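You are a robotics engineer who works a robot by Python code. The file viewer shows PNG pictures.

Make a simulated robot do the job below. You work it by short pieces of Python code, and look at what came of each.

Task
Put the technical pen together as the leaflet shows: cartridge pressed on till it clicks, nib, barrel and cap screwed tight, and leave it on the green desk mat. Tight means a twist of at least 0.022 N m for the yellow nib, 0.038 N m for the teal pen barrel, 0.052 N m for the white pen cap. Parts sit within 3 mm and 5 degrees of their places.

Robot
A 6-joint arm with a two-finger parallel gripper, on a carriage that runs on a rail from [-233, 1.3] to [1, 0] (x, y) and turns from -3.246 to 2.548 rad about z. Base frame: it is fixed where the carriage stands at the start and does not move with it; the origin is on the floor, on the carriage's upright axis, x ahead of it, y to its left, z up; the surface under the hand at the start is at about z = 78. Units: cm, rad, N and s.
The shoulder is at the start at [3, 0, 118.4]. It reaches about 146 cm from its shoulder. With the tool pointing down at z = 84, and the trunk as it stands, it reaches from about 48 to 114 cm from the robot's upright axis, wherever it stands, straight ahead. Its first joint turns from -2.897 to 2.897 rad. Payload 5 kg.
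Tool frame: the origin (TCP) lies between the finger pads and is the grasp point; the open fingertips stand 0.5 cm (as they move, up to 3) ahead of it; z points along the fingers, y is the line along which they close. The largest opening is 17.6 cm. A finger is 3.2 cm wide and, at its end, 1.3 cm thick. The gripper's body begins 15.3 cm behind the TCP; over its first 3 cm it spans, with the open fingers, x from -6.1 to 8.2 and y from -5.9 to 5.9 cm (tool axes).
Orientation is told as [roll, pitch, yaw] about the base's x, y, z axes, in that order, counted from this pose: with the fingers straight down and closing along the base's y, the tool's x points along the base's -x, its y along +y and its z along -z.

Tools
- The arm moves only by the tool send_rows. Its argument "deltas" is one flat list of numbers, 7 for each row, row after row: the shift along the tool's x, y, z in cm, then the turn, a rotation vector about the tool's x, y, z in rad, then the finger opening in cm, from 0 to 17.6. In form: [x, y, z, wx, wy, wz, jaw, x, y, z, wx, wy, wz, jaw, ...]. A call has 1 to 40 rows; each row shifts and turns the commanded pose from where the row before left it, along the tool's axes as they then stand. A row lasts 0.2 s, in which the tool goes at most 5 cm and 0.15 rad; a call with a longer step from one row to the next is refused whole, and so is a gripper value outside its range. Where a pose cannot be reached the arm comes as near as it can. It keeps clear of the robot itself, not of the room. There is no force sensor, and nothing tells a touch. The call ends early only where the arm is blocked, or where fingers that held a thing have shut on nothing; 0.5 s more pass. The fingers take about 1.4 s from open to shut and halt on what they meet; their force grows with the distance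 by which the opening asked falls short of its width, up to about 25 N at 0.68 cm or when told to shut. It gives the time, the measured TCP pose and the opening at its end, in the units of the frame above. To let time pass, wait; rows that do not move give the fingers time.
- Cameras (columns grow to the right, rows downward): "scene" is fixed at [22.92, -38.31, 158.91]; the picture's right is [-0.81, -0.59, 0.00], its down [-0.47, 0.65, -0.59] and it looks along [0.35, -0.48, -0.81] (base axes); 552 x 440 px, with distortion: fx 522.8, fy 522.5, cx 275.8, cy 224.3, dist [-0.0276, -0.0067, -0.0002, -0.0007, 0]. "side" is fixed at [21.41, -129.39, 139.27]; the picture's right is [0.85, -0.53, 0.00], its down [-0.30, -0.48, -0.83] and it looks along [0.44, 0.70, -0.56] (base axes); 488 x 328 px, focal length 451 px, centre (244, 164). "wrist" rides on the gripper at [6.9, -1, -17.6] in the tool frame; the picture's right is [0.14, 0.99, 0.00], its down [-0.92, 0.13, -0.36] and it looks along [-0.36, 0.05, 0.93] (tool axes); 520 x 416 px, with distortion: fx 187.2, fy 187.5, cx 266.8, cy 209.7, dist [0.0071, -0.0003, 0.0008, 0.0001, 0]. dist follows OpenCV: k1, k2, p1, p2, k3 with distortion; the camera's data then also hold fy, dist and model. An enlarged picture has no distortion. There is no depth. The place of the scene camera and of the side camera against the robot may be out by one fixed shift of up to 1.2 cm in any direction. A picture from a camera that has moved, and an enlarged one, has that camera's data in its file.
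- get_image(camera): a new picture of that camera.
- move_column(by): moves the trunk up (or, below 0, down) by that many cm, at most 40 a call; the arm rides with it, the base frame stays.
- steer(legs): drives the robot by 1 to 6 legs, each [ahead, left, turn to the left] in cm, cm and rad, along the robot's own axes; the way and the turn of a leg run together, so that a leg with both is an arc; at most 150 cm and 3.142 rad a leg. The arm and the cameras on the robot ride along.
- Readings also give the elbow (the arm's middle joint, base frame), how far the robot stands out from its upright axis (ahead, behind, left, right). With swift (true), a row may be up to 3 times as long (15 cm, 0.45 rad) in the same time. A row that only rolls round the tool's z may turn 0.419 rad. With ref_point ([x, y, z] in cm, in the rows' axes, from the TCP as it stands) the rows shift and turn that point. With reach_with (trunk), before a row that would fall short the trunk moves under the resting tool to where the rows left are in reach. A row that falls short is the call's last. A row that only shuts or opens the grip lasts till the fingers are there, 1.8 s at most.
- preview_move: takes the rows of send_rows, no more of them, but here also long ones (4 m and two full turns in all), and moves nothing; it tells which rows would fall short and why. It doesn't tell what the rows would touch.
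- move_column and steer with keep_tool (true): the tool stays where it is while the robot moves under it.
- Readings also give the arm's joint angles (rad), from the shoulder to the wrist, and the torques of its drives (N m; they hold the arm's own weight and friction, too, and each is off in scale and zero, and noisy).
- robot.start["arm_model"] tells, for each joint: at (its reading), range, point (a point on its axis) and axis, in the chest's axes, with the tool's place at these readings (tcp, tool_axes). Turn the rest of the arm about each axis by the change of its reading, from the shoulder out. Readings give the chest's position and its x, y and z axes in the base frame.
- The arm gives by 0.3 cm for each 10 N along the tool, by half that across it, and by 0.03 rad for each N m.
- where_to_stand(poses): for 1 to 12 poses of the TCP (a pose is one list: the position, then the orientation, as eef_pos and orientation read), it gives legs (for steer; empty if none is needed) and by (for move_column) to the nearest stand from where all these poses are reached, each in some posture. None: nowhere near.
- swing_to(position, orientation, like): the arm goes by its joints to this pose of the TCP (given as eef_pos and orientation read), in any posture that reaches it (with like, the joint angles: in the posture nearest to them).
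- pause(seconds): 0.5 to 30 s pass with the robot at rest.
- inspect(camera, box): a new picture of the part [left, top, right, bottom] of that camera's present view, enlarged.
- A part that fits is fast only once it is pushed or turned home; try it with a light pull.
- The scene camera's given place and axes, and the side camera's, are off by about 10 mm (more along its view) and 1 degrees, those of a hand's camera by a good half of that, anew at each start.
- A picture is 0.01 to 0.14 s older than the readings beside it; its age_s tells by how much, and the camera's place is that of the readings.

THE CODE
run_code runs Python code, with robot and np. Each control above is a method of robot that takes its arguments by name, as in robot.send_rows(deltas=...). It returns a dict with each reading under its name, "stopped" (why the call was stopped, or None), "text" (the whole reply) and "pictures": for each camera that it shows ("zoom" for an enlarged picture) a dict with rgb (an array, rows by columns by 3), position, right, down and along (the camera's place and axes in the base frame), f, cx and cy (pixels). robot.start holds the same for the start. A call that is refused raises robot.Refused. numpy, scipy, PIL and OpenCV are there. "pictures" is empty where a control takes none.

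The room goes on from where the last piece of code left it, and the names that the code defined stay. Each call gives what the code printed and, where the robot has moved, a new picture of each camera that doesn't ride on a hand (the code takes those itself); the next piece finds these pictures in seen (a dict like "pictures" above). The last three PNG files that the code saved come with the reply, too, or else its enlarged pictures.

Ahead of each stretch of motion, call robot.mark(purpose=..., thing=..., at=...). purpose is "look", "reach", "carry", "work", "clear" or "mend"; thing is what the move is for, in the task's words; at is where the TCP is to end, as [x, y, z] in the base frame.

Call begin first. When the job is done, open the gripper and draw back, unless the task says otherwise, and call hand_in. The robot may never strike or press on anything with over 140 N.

Request:
begin()

```text
The code runs in /workdir/runs/start0.
time_s: 0.0
eef_pos: [55.12, -47.36, 111.36]
orientation: [0.0, 0.0, -0.002]
grip_width: 17.59
joint angles: [0.737, 0.475, 0.0, 1.868, 0.0, 0.799, -0.737]
joint torques: [-0.81, -60.13, -1.1, -24.09, 0.33, -0.31, -0.8]
elbow: [27.81, -22.73, 174.05]
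trunk travel left (down, up): [-15.1, 19.9]
robot x, y, heading: [0.05, -0.12, -0.003]
stands out: [62.4, 256.1, 33.8, 59.4]
chest position: [-0.01, -0.02, 118.34]
chest axes: [[1.0, 0.0, 0.0], [0.0, 1.0, 0.0], [0.0, 0.0, 1.0]]
at 0 s; pictures: scene, side
```

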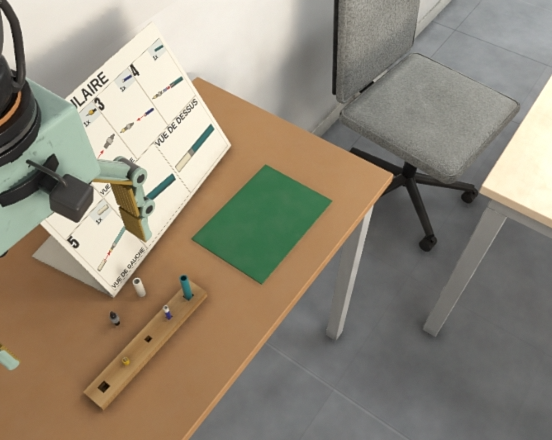

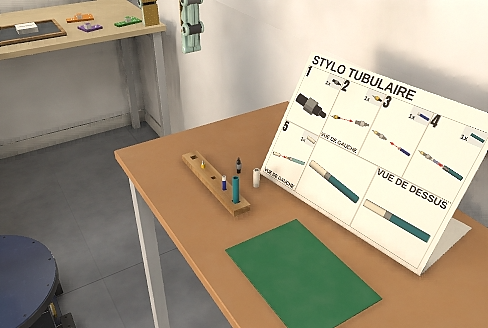

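```python
print(robot.start.keys())
for k,v in robot.start.items():
    if k!='pictures': print(k,v)
r=robot.inspect(camera='side',box=[260,45,488,280])
r=robot.inspect(camera='side',box=[285,60,405,160])
r=robot.inspect(camera='side',box=[368,80,488,200])
```

```text
dict_keys(['stopped', 'text', 'time_s', 'eef_pos', 'orientation', 'grip_width', 'joint angles', 'joint torques', 'elbow', 'trunk travel left (down, up)', 'robot x, y, heading', 'stands out', 'chest position', 'chest axes', 'pictures', 'arm_model'])
stopped None
text time_s: 0.0
eef_pos: [55.12, -47.36, 111.36]
orientation: [0.0, 0.0, -0.002]
grip_width: 17.59
joint angles: [0.737, 0.475, 0.0, 1.868, 0.0, 0.799, -0.737]
joint torques: [-0.81, -60.13, -1.1, -24.09, 0.33, -0.31, -0.8]
elbow: [27.81, -22.73, 174.05]
trunk travel left (down, up): [-15.1, 19.9]
robot x, y, heading: [0.05, -0.12, -0.003]
stands out: [62.4, 256.1, 33.8, 59.4]
chest position: [-0.01, -0.02, 118.34]
chest axes: [[1.0, 0.0, 0.0], [0.0, 1.0, 0.0], [0.0, 0.0, 1.0]]
time_s 0.0
eef_pos [55.12, -47.36, 111.36]
orientation [0.0, 0.0, -0.002]
grip_width 17.59
joint angles [0.737, 0.475, 0.0, 1.868, 0.0, 0.799, -0.737]
joint torques [-0.81, -60.13, -1.1, -24.09, 0.33, -0.31, -0.8]
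elbow [27.81, -22.73, 174.05]
trunk travel left (down, up) [-15.1, 19.9]
robot x, y, heading [0.05, -0.12, -0.003]
stands out [62.4, 256.1, 33.8, 59.4]
chest position [-0.01, -0.02, 118.34]
chest axes [[1.0, 0.0, 0.0], [0.0, 1.0, 0.0], [0.0, 0.0, 1.0]]
arm_model {'at': [0.73723, 0.47386, 0.0, 1.86768, -0.00017, 0.80006, -0.73723], 'range': [[-2.86234, 2.86234], [-1.46608, 2.05949], [0.0, 0.0], [0.03491, 2.56563], [-2.86234, 2.86234], [-2.00713, 2.00713], [-3.00197, 3.00197]], 'point': [[3.0, 0.0, -17.8], [3.0, 0.0, 0.0], [9.59, -5.98, 17.34], [27.91, -22.62, 55.75], [38.23, -31.99, 48.49], [55.22, -47.41, 26.2], [55.22, -47.41, 19.2]], 'axis': [[0.0, 0.0, -1.0], [0.6722, 0.7403, 0.0], [0.0, 0.0, 0.0], [0.6722, 0.7403, 0.0], [0.5311, -0.4822, -0.6967], [0.6722, 0.7404, -0.0001], [-0.0001, 0.0, -1.0]], 'slides': [False, False, False, False, False, False, False], 'tcp': [55.21, -47.41, -7.1], 'tool_axes': [[-1.0, -0.0001, 0.0001], [-0.0001, 1.0, 0.0], [-0.0001, 0.0, -1.0]]}
at 0 s; pictures: 002_zoom.png, 003_zoom.png, 004_zoom.png
```

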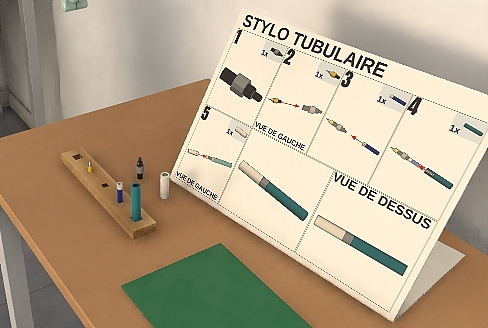

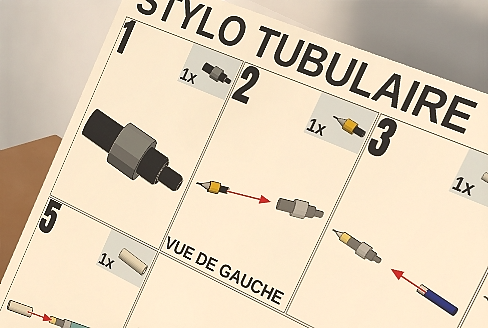

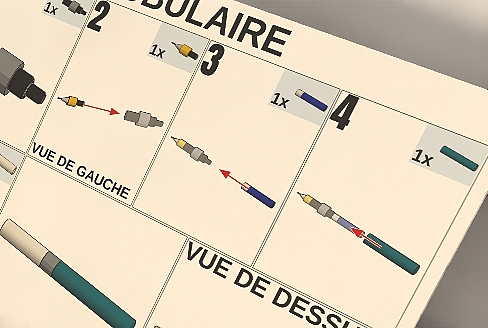

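```python
from PIL import Image
import cv2
def zoom(cam,box):
    r=robot.inspect(camera=cam,box=box)
    return r['pictures']['zoom']
def save(name,ims,cols=2,s=1):
    ims=[i['rgb'] if isinstance(i,dict) else i for i in ims]
    h=max(i.shape[0] for i in ims);w=max(i.shape[1] for i in ims)
    rows=(len(ims)+cols-1)//cols
    M=np.zeros((rows*h,min(cols,len(ims))*w,3),np.uint8)
    for k,i in enumerate(ims):
        M[(k//cols)*h:(k//cols)*h+i.shape[0],(k%cols)*w:(k%cols)*w+i.shape[1]]=i
    if s!=1: M=cv2.resize(M,None,fx=s,fy=s,interpolation=cv2.INTER_CUBIC)
    Image.fromarray(M).save(name)
def zc(cam,u,v,w=60):
    return zoom(cam,[u-w/2,v-w/3,u+w/2,v+w/3])
save('a.png',[zc('side',312,105,50),zc('side',350,120,50),zc('side',392,143,60),zc('side',440,165,60),zc('side',289,160,50),zc('side',335,182,80)],2,1.3)
save('b.png',[zc('side',220,182,100),zc('side',203,163,40),zc('side',228,186,50),zc('side',246,173,50)],2,1.5)
save('c.png',[zc('scene',145,335,180),zc('scene',120,370,70),zc('scene',175,300,70),zc('scene',127,303,70)],2,1.3)
```

```text
at 0 s; pictures: a.png, b.png, c.png
```

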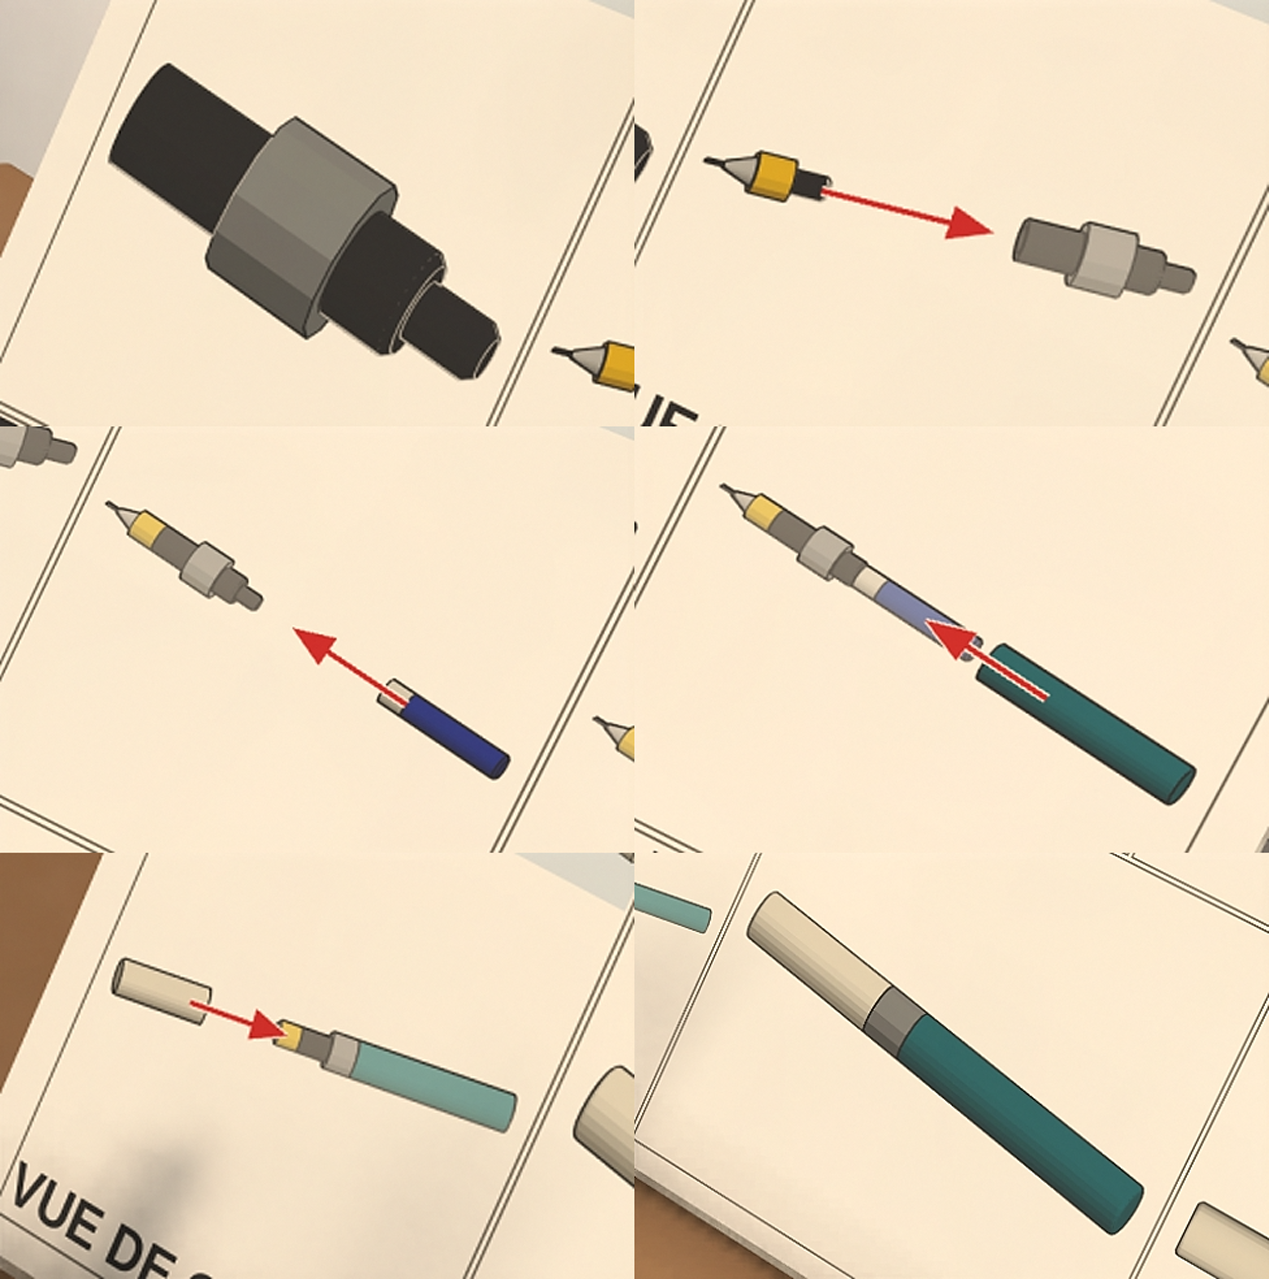

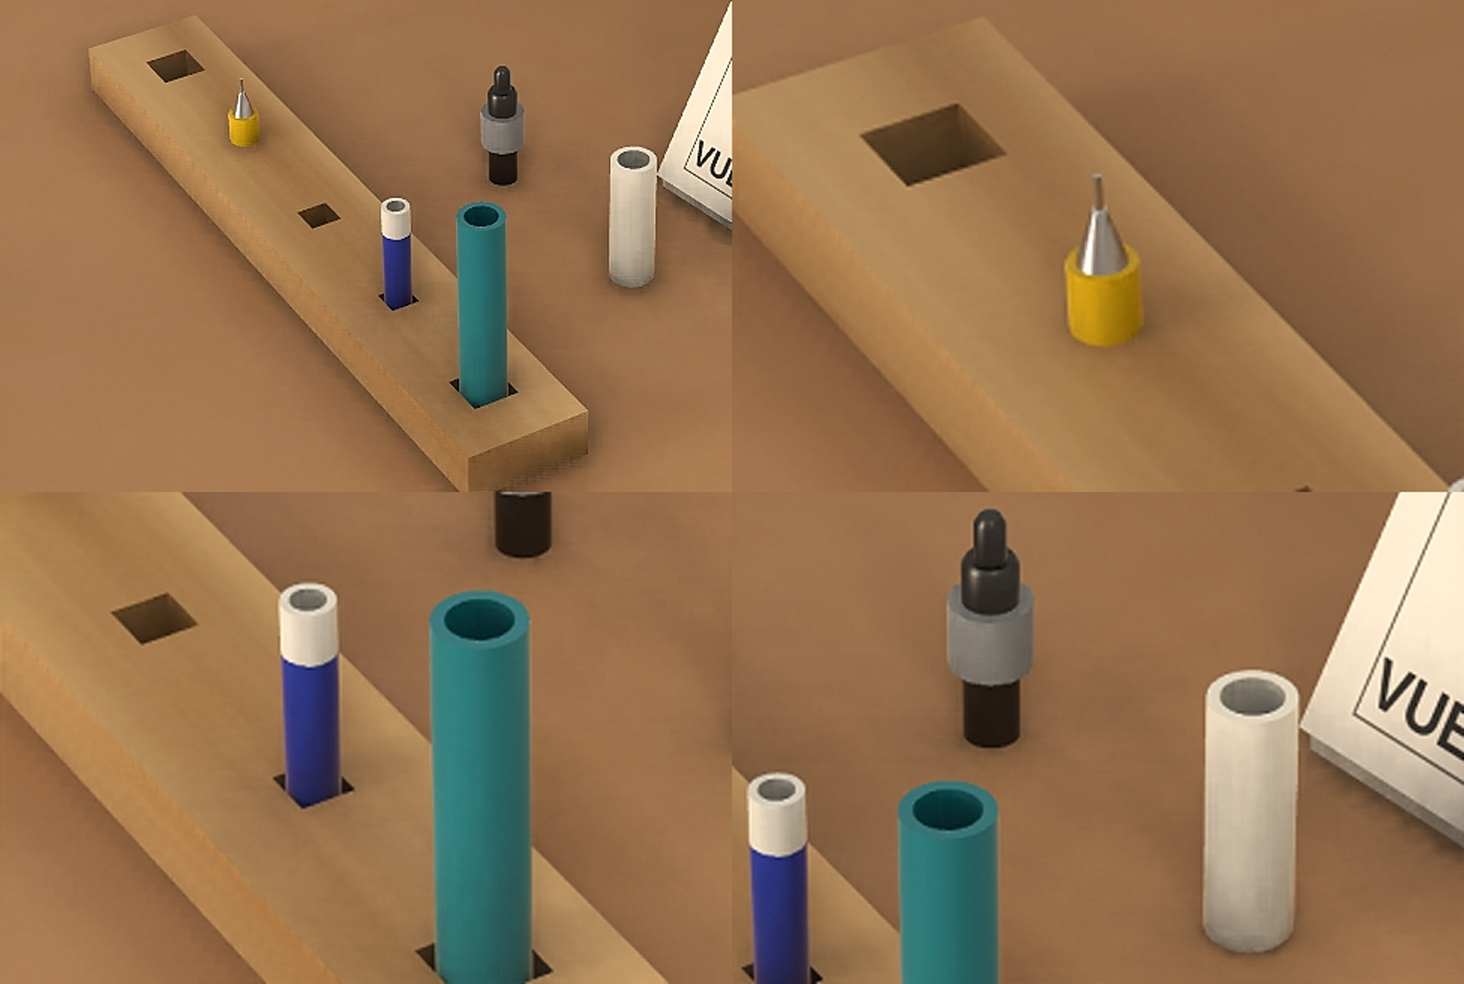

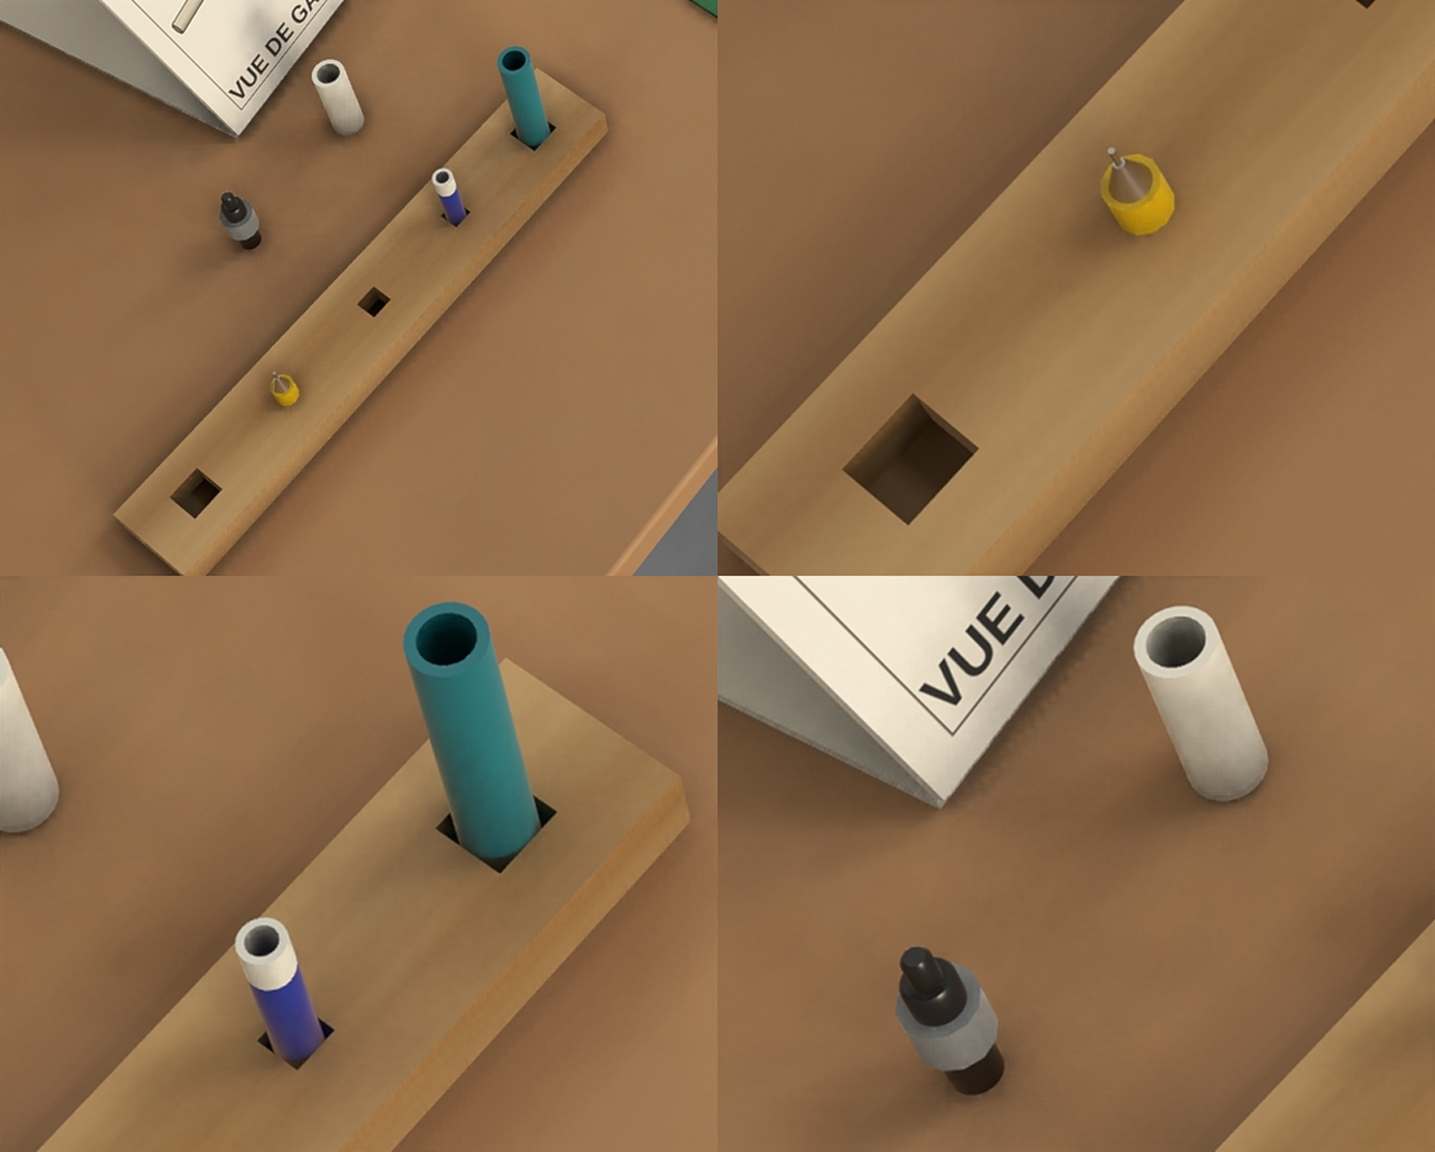

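```python
w=robot.get_image(camera='wrist')
print(w['text'])
W0=w['pictures']['wrist']
print({k:v for k,v in W0.items() if k!='rgb'})
S0=robot.start['pictures']['scene'];D0=robot.start['pictures']['side']
print({k:v for k,v in S0.items() if k!='rgb'})
print({k:v for k,v in D0.items() if k!='rgb'})
z=zc('scene',145,335,180);print({k:v for k,v in z.items() if k!='rgb'},z['rgb'].shape)
save('a.png',[W0],1,2)
save('b.png',[S0],1,2)
save('c.png',[D0],1,2)
```

```text
taken
{'position': array([ 48.26, -48.51, 128.95]), 'right': array([-0.1385,  0.9904,  0.001 ]), 'down': array([0.9227, 0.1286, 0.3633]), 'along': array([ 0.3596,  0.0513, -0.9317]), 'f': 187.2, 'cx': 266.8, 'cy': 209.7, 'fy': 187.5, 'dist': array([ 0.0071, -0.0003,  0.0008,  0.0001,  0.    ]), 'model': 'radial', 'age_s': 0.12}
{'position': array([ 22.92, -38.31, 158.91]), 'right': array([-0.8103, -0.586 ,  0.    ]), 'down': array([-0.473 ,  0.654 , -0.5904]), 'along': array([ 0.3459, -0.4784, -0.8071]), 'f': 522.8, 'cx': 275.8, 'cy': 224.3, 'fy': 522.5, 'dist': array([-0.0276, -0.0067, -0.0002, -0.0007,  0.    ]), 'model': 'radial', 'age_s': 0.121}
{'position': array([  21.41, -129.39,  139.27]), 'right': array([ 0.8486, -0.529 ,  0.    ]), 'down': array([-0.2978, -0.4777, -0.8265]), 'along': array([ 0.4372,  0.7014, -0.5629]), 'f': 450.6, 'cx': 244.0, 'cy': 164.0, 'age_s': 0.119}
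{'position': array([ 22.92, -38.31, 158.91]), 'right': array([-0.8103, -0.586 ,  0.    ]), 'down': array([-0.473 ,  0.654 , -0.5904]), 'along': array([ 0.3459, -0.4784, -0.8071]), 'f': 1588.0, 'cx': 675.9, 'cy': -117.2, 'age_s': 0.121} (443, 552, 3)
at 0 s; pictures: a.png, b.png, c.png
```

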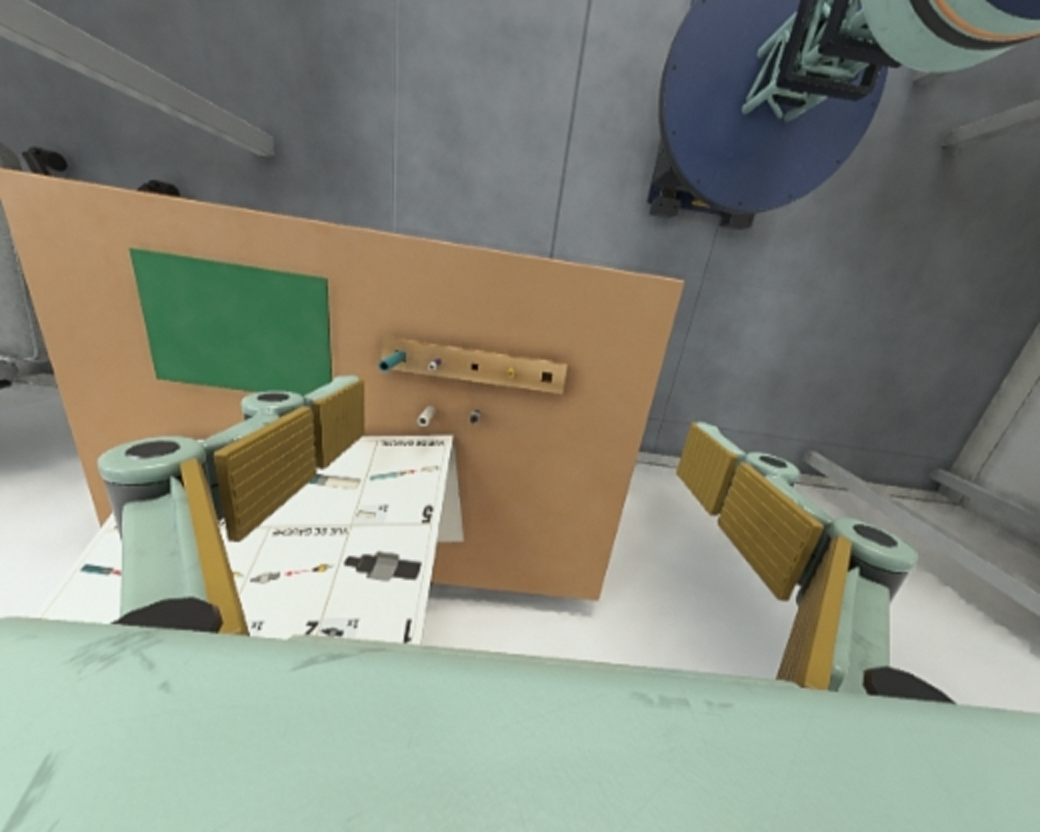

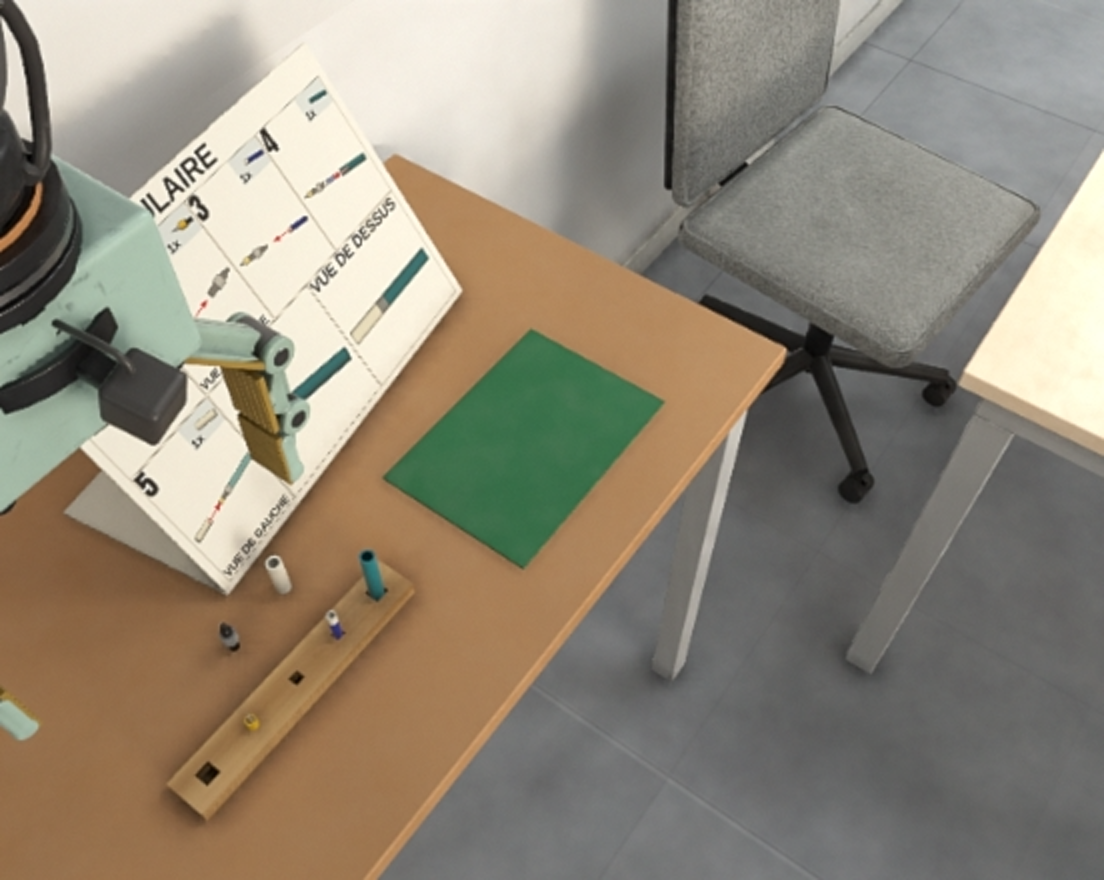

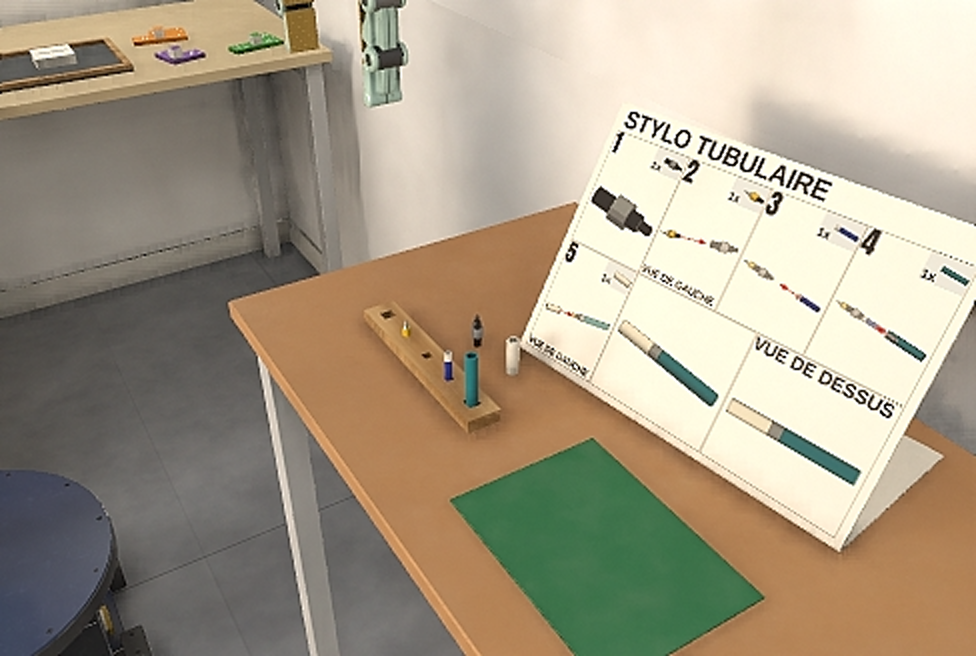

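```python
from scipy.spatial.transform import Rotation as Ro
from scipy.optimize import least_squares
np.set_printoptions(precision=3,suppress=True,linewidth=150)
def camR(c):
    R=np.array([c['right'],c['down'],c['along']]).T
    U,_,Vt=np.linalg.svd(R);return U@Vt
def norm_uv(c,u,v):
    if c.get('dist') is not None:
        K=np.array([[c['f'],0,c['cx']],[0,c.get('fy',c['f']),c['cy']],[0,0,1]])
        return cv2.undistortPoints(np.array([[[u,v]]],float),K,np.array(c['dist'],float))[0,0]
    return np.array([(u-c['cx'])/c['f'],(v-c['cy'])/c.get('fy',c['f'])])
def ray(c,u,v):
    n=norm_uv(c,u,v);d=camR(c)@np.array([n[0],n[1],1]);return np.array(c['position'],float),d/np.linalg.norm(d)
def onz(c,u,v,z):
    o,d=ray(c,u,v);return o+d*(z-o[2])/d[2]
def tri(rays):
    A=np.zeros((3,3));b=np.zeros(3)
    for o,d in rays:
        P=np.eye(3)-np.outer(d,d);A+=P;b+=P@o
    p=np.linalg.solve(A,b)
    return p,np.array([np.linalg.norm(np.cross(p-o,d)) for o,d in rays])
def proj(c,P):
    P=np.atleast_2d(P).astype(float);q=(P-c['position'])@camR(c)
    x=q[:,0]/q[:,2];y=q[:,1]/q[:,2]
    if c.get('dist') is not None:
        k1,k2,p1,p2,k3=c['dist'];r2=x*x+y*y;g=1+k1*r2+k2*r2**2+k3*r2**3
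        x,y=x*g+2*p1*x*y+p2*(r2+2*x*x),y*g+p1*(r2+2*y*y)+2*p2*x*y
    return np.c_[c['cx']+c['f']*x,c['cy']+c.get('fy',c['f'])*y]
pts={'bighole':[(207,773),(388,315),(547,377)],'midhole':[(297,678),(427,355),(474,367)],'barreltop':[(367,554),(471,354),(384,366)],'carttop':[(331,613),(448,352),(432,367)],'captop':[(273,561),(513,338),(422,421)],'sectop':[(225,626),(477,315),(474,420)],'mat1':[(386,478),(593,438),(331,396)],'mat2':[(523,567),(451,498),(328,278)],'leafBL':[(226,592),(521,347),(453,436)]}
for k,v in pts.items():
    rs=[ray(c,p[0]/2,p[1]/2) for c,p in zip([S0,D0,W0],v)]
    print(k,*tri(rs),tri(rs[:2])[0])
print('table',onz(W0,683/2,280/2,78),onz(W0,600/2,600/2,78),onz(D0,229/2,303/2,78),onz(S0,786/2,350/2,78),onz(S0,370/2,878/2,78),onz(S0,395/2,155/2,78))
print('leaf top',tri([ray(D0,624/2,103/2),ray(W0,421/2,642/2)]), tri([ray(S0,461/2,291/2),ray(D0,841/2,547/2)]))
print('mat',[onz(S0,u/2,v/2,78) for u,v in [(386,478),(523,567),(663,402),(533,331)]])
```

```text
bighole [ 60.59  -44.699  78.524] [0.182 0.798 0.632] [ 60.195 -44.73   78.622]
midhole [ 60.521 -54.689  78.609] [0.065 0.75  0.686] [ 60.141 -54.628  78.634]
barreltop [ 60.43  -64.59   84.901] [0.169 0.674 0.511] [ 60.142 -64.563  84.905]
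carttop [ 60.497 -59.642  82.105] [0.198 0.711 0.533] [ 60.172 -59.653  82.157]
captop [ 68.198 -60.631  81.708] [0.052 0.62  0.586] [ 67.928 -60.546  81.611]
sectop [ 67.402 -53.922  81.194] [0.096 0.456 0.468] [ 67.113 -53.961  81.214]
mat1 [ 68.524 -74.899  77.169] [0.212 0.292 0.269] [ 68.551 -74.758  76.977]
mat2 [ 52.111 -74.579  77.051] [0.254 0.686 0.437] [ 51.864 -74.533  77.103]
leafBL [ 71.884 -57.168  77.134] [0.154 0.816 0.663] [ 71.545 -57.119  77.06 ]
table [ 46.433 -29.489  78.   ] [100.631 -29.116  78.   ] [ 44.284 -31.051  78.   ] [  45.386 -110.666   78.   ] [ 45.387 -46.454  78.   ] [  98.772 -110.865   78.   ]
leaf top (array([ 84.8  , -55.069, 102.66 ]), array([1.128, 1.128])) (array([ 78.57 , -98.445,  76.792]), array([0.092, 0.092]))
mat [array([ 68.202, -74.372,  78.   ]), array([ 52.033, -74.25 ,  78.   ]), array([ 52.004, -97.383,  78.   ]), array([ 68.101, -97.475,  78.   ])]
at 0 s; pictures: none, as the robot has not moved
```

```python
SZ={'scene':(552,440),'side':(488,328),'wrist':(520,416)}
def base_cam(cam):
    return {'scene':S0,'side':D0}[cam] if cam!='wrist' else robot.get_image(camera='wrist')['pictures']['wrist']
def zp(cam,P,k=6,c=None):
    c=c or base_cam(cam)
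    u,v=proj(c,P)[0];w,h=SZ[cam];a,b=w/k/2,h/k/2
    u=min(max(u,a),w-a);v=min(max(v,b),h-b)
    z=zoom(cam,[float(u-a),float(v-b),float(u+a),float(v+b)]);z['cam']=cam
    return z
def crop(z,P,half=60,s=4,grid=True,uv=None):
    u,v=(proj(z,P)[0] if uv is None else uv);u=int(round(u));v=int(round(v))
    hx,hy=(half,half) if np.isscalar(half) else half
    im=cv2.copyMakeBorder(z['rgb'],600,600,600,600,cv2.BORDER_CONSTANT)[v-hy+600:v+hy+600,u-hx+600:u+hx+600]
    im=cv2.resize(im,None,fx=s,fy=s,interpolation=cv2.INTER_CUBIC).copy()
    if grid:
        for x in range((u-hx)//20*20+20,u+hx,20):
            X=int((x-u+hx+.5)*s);cv2.line(im,(X,0),(X,8),(0,255,255),1);cv2.putText(im,str(x),(X-12,20),0,.4,(0,255,255),1)
        for y in range((v-hy)//20*20+20,v+hy,20):
            Y=int((y-v+hy+.5)*s);cv2.line(im,(0,Y),(8,Y),(0,255,255),1);cv2.putText(im,str(y),(10,Y+4),0,.4,(0,255,255),1)
    return im
Z0={}
for cam in ['scene','side','wrist']:
    for nm,P in {'A':[60.3,-46.5,78.6],'B':[60.3,-55,78.6],'C':[60.3,-63,81],'D':[67.6,-57.3,79]}.items():
        Z0[cam,nm]=zp(cam,P)
    print({k:v for k,v in Z0[cam,'A'].items() if k!='rgb'},Z0[cam,'A']['rgb'].shape)
for n,cam in zip('abc',['scene','side','wrist']):
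    save(n+'.png',[Z0[cam,k] for k in 'ABCD'],2,1.5)
```

```text
{'position': array([ 22.92, -38.31, 158.91]), 'right': array([-0.81 , -0.586,  0.   ]), 'down': array([-0.473,  0.654, -0.59 ]), 'along': array([ 0.346, -0.478, -0.807]), 'f': 3090.2, 'cx': 1241.4, 'cy': -702.1, 'age_s': 0.121, 'cam': 'scene'} (443, 552, 3)
{'position': array([  21.41, -129.39,  139.27]), 'right': array([ 0.849, -0.529,  0.   ]), 'down': array([-0.298, -0.478, -0.827]), 'along': array([ 0.437,  0.701, -0.563]), 'f': 2701.3, 'cx': 512.0, 'cy': 189.5, 'age_s': 0.119, 'cam': 'side'} (328, 488, 3)
{'position': array([ 48.26, -48.51, 128.95]), 'right': array([-0.139,  0.99 ,  0.001]), 'down': array([0.923, 0.129, 0.363]), 'along': array([ 0.36 ,  0.051, -0.932]), 'f': 1124.1, 'cx': 254.0, 'cy': 360.0, 'age_s': 0.12, 'cam': 'wrist'} (417, 520, 3)
at 0 s; pictures: a.png, b.png, c.png
```

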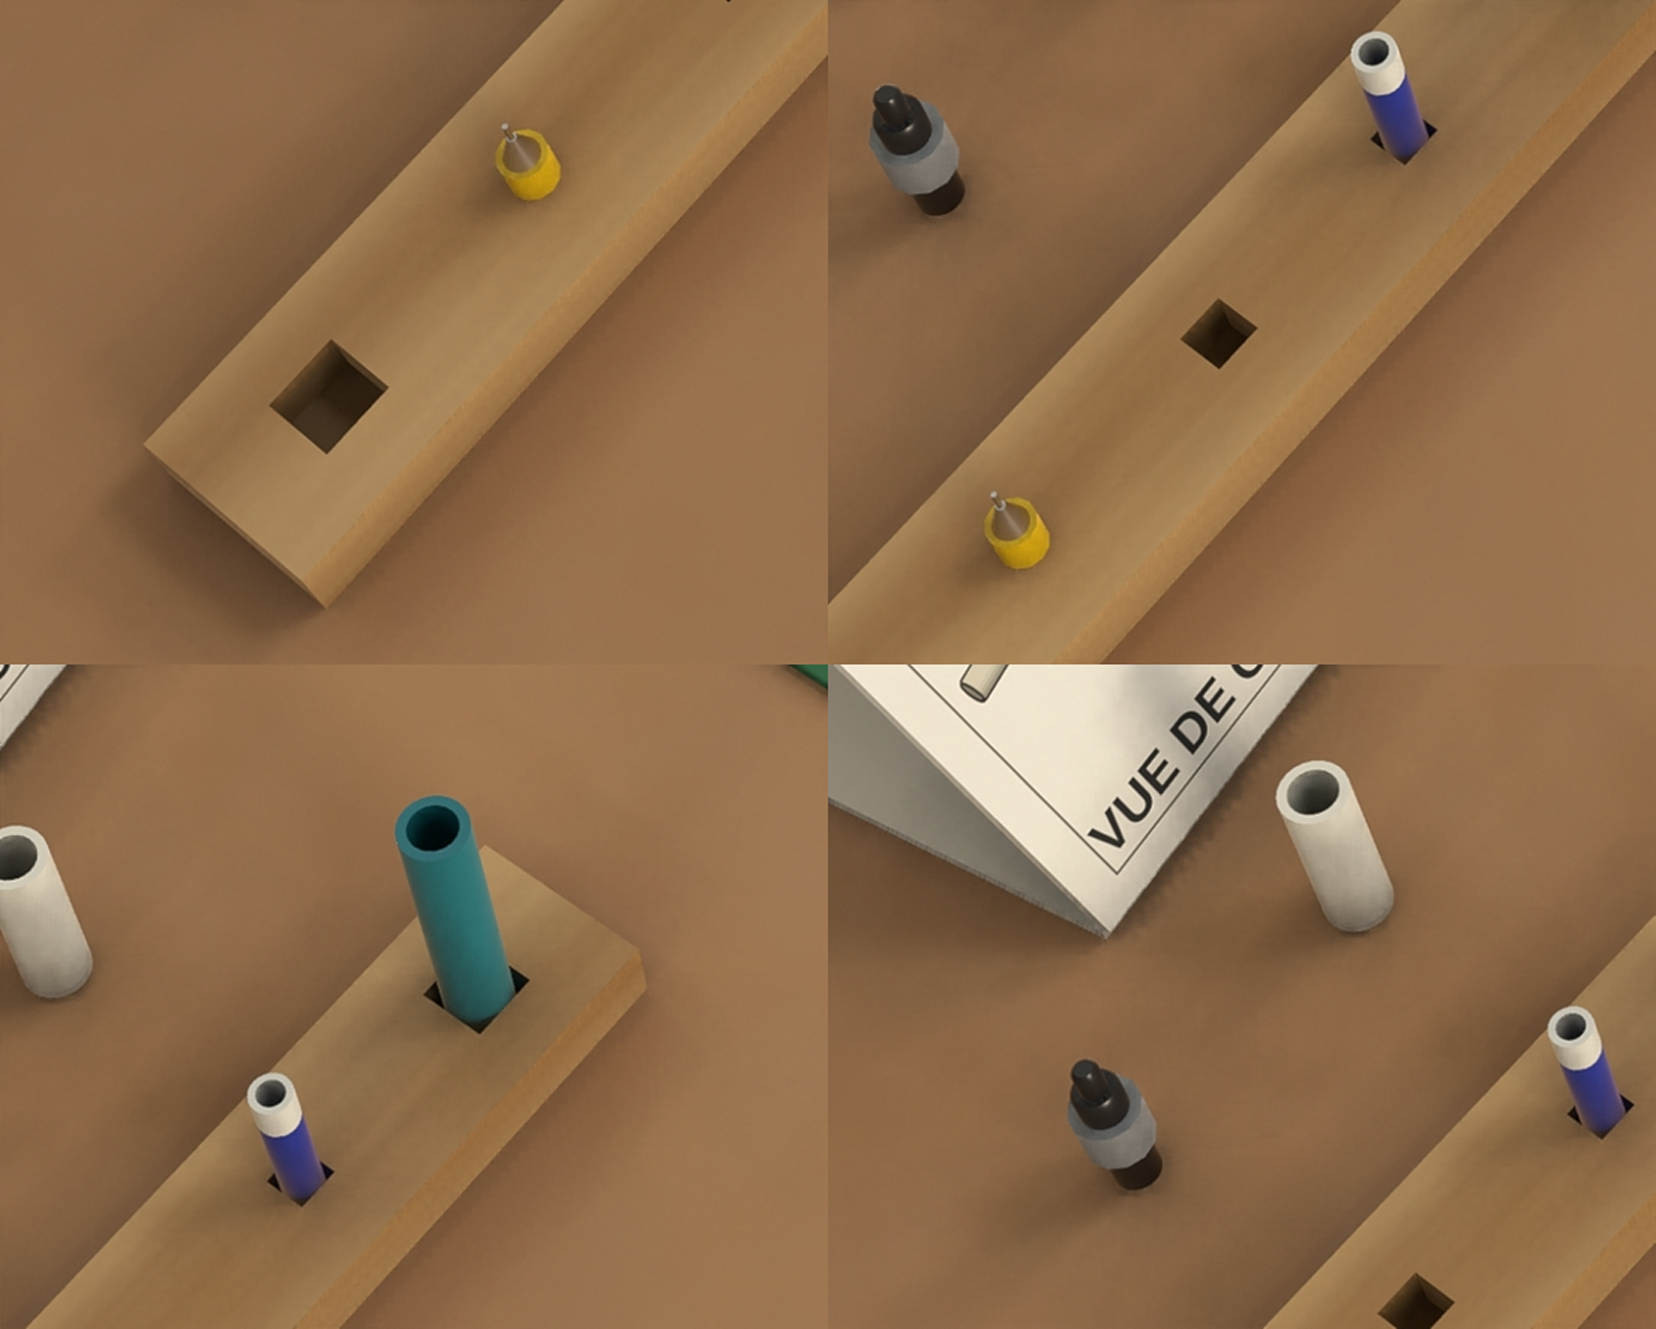

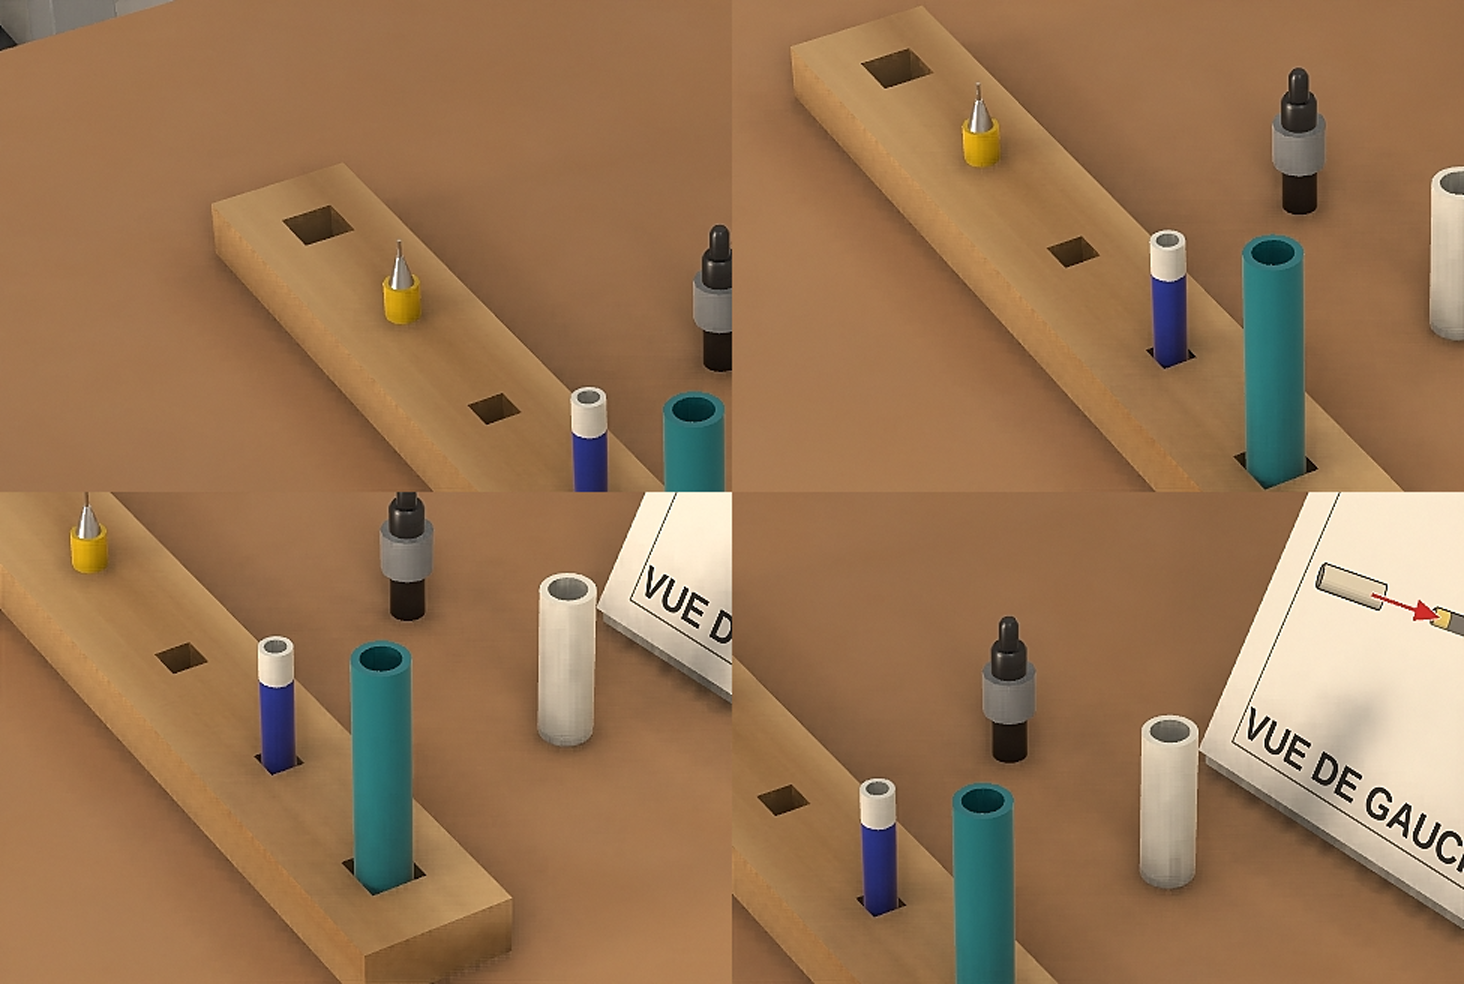

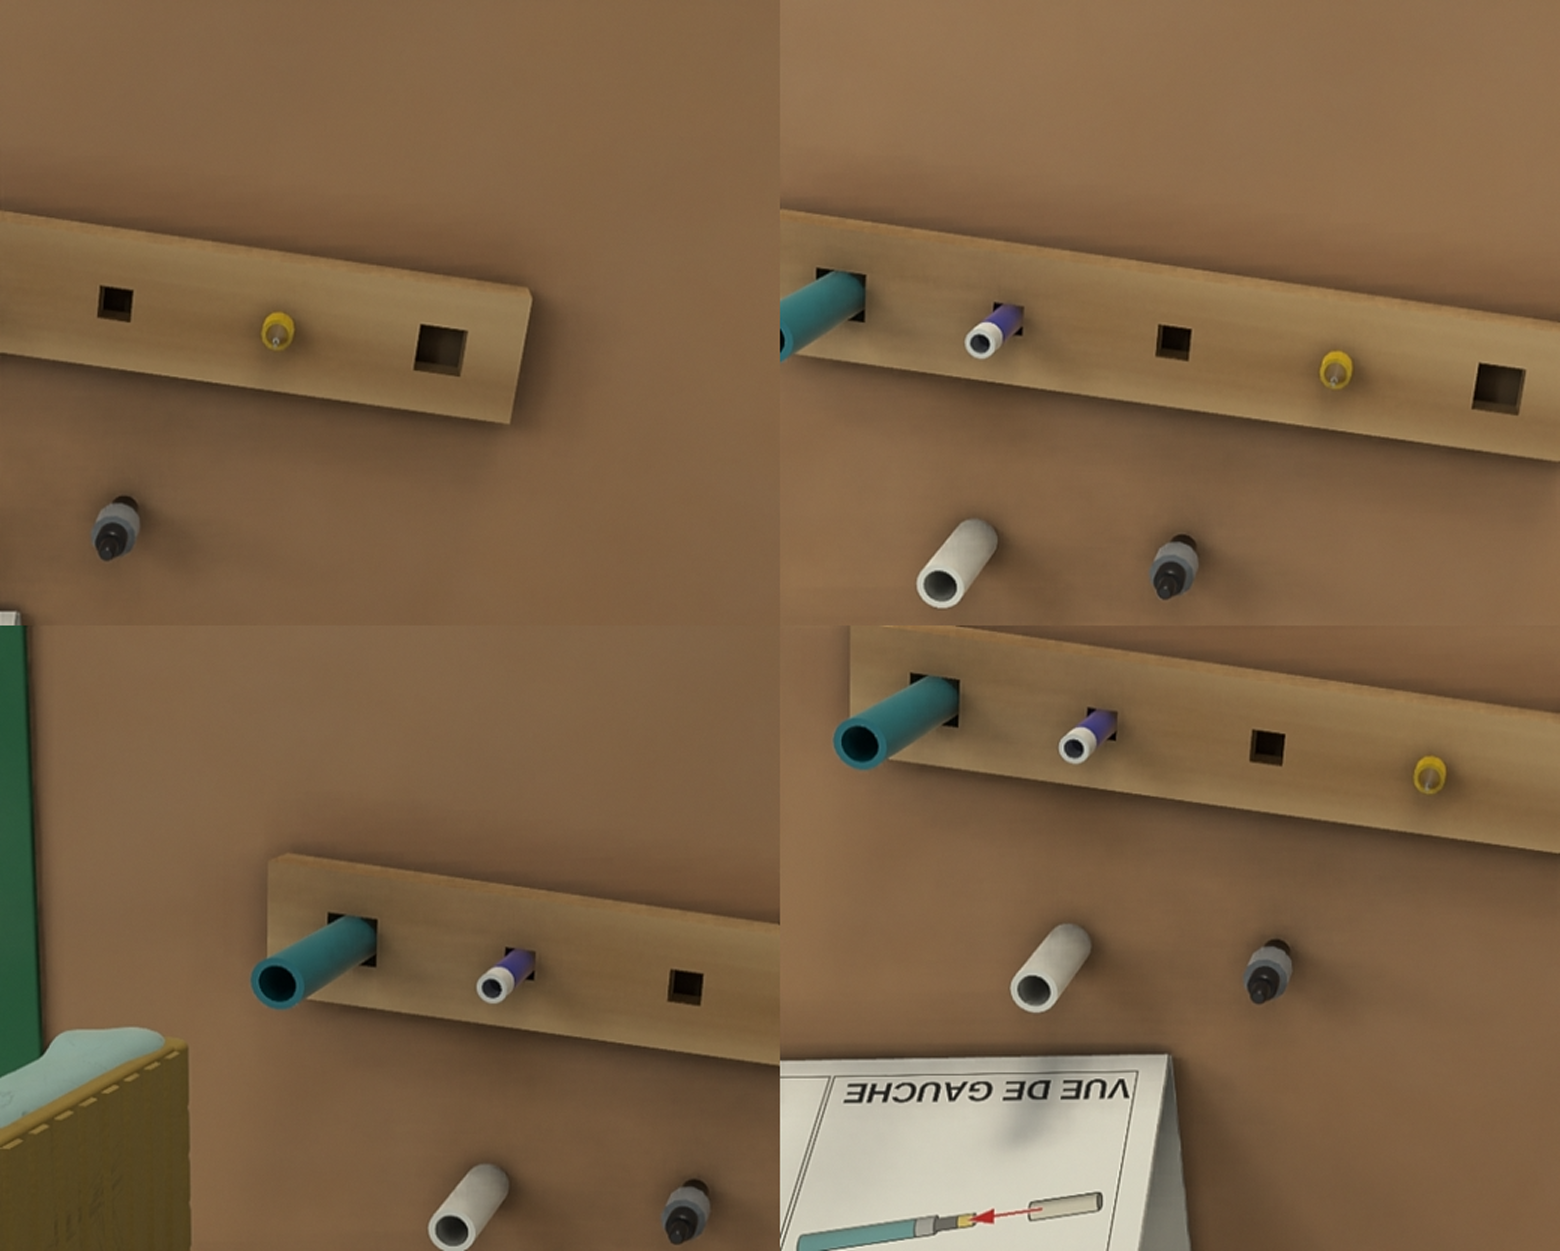

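```python
far={'m1':[68.5,-74.8,77.1],'m2':[51.9,-74.55,77.1],'m3':[52.2,-98,77.1],'m4':[68.6,-98.1,77.1],'t1':[45,-29.6,77.1],'t2':[45.6,-111.4,77.1],'l2':[78.6,-97.8,78]}
for n,cam,c in zip('abc',['scene','side','wrist'],[S0,D0,W0]):
    ims=[]
    for k,P in far.items():
        u,v=proj(c,P)[0]
        if 0<u<SZ[cam][0] and 0<v<SZ[cam][1]:
            Z0[cam,k]=zp(cam,P,c=c);im=crop(Z0[cam,k],P,50,4);cv2.putText(im,k,(180,390),0,.7,(255,255,255),2);ims.append(im)
            print(cam,k,np.round(proj(Z0[cam,k],P)[0])-50)
    save(n+'.png',ims,3)
```

```text
scene m1 [226. 171.]
scene m2 [226. 171.]
scene m3 [226. 171.]
scene m4 [226. 172.]
scene t2 [225. 172.]
scene l2 [226. 172.]
side m1 [194. 114.]
side m2 [194. 114.]
side m4 [194. 114.]
side t1 [194. 114.]
side l2 [194. 114.]
wrist m1 [209. 159.]
wrist m2 [209. 159.]
wrist m3 [209. 159.]
wrist m4 [209. 158.]
wrist t1 [210. 159.]
wrist t2 [-44. 161.]
wrist l2 [209. 158.]
at 0 s; pictures: a.png, b.png, c.png
```

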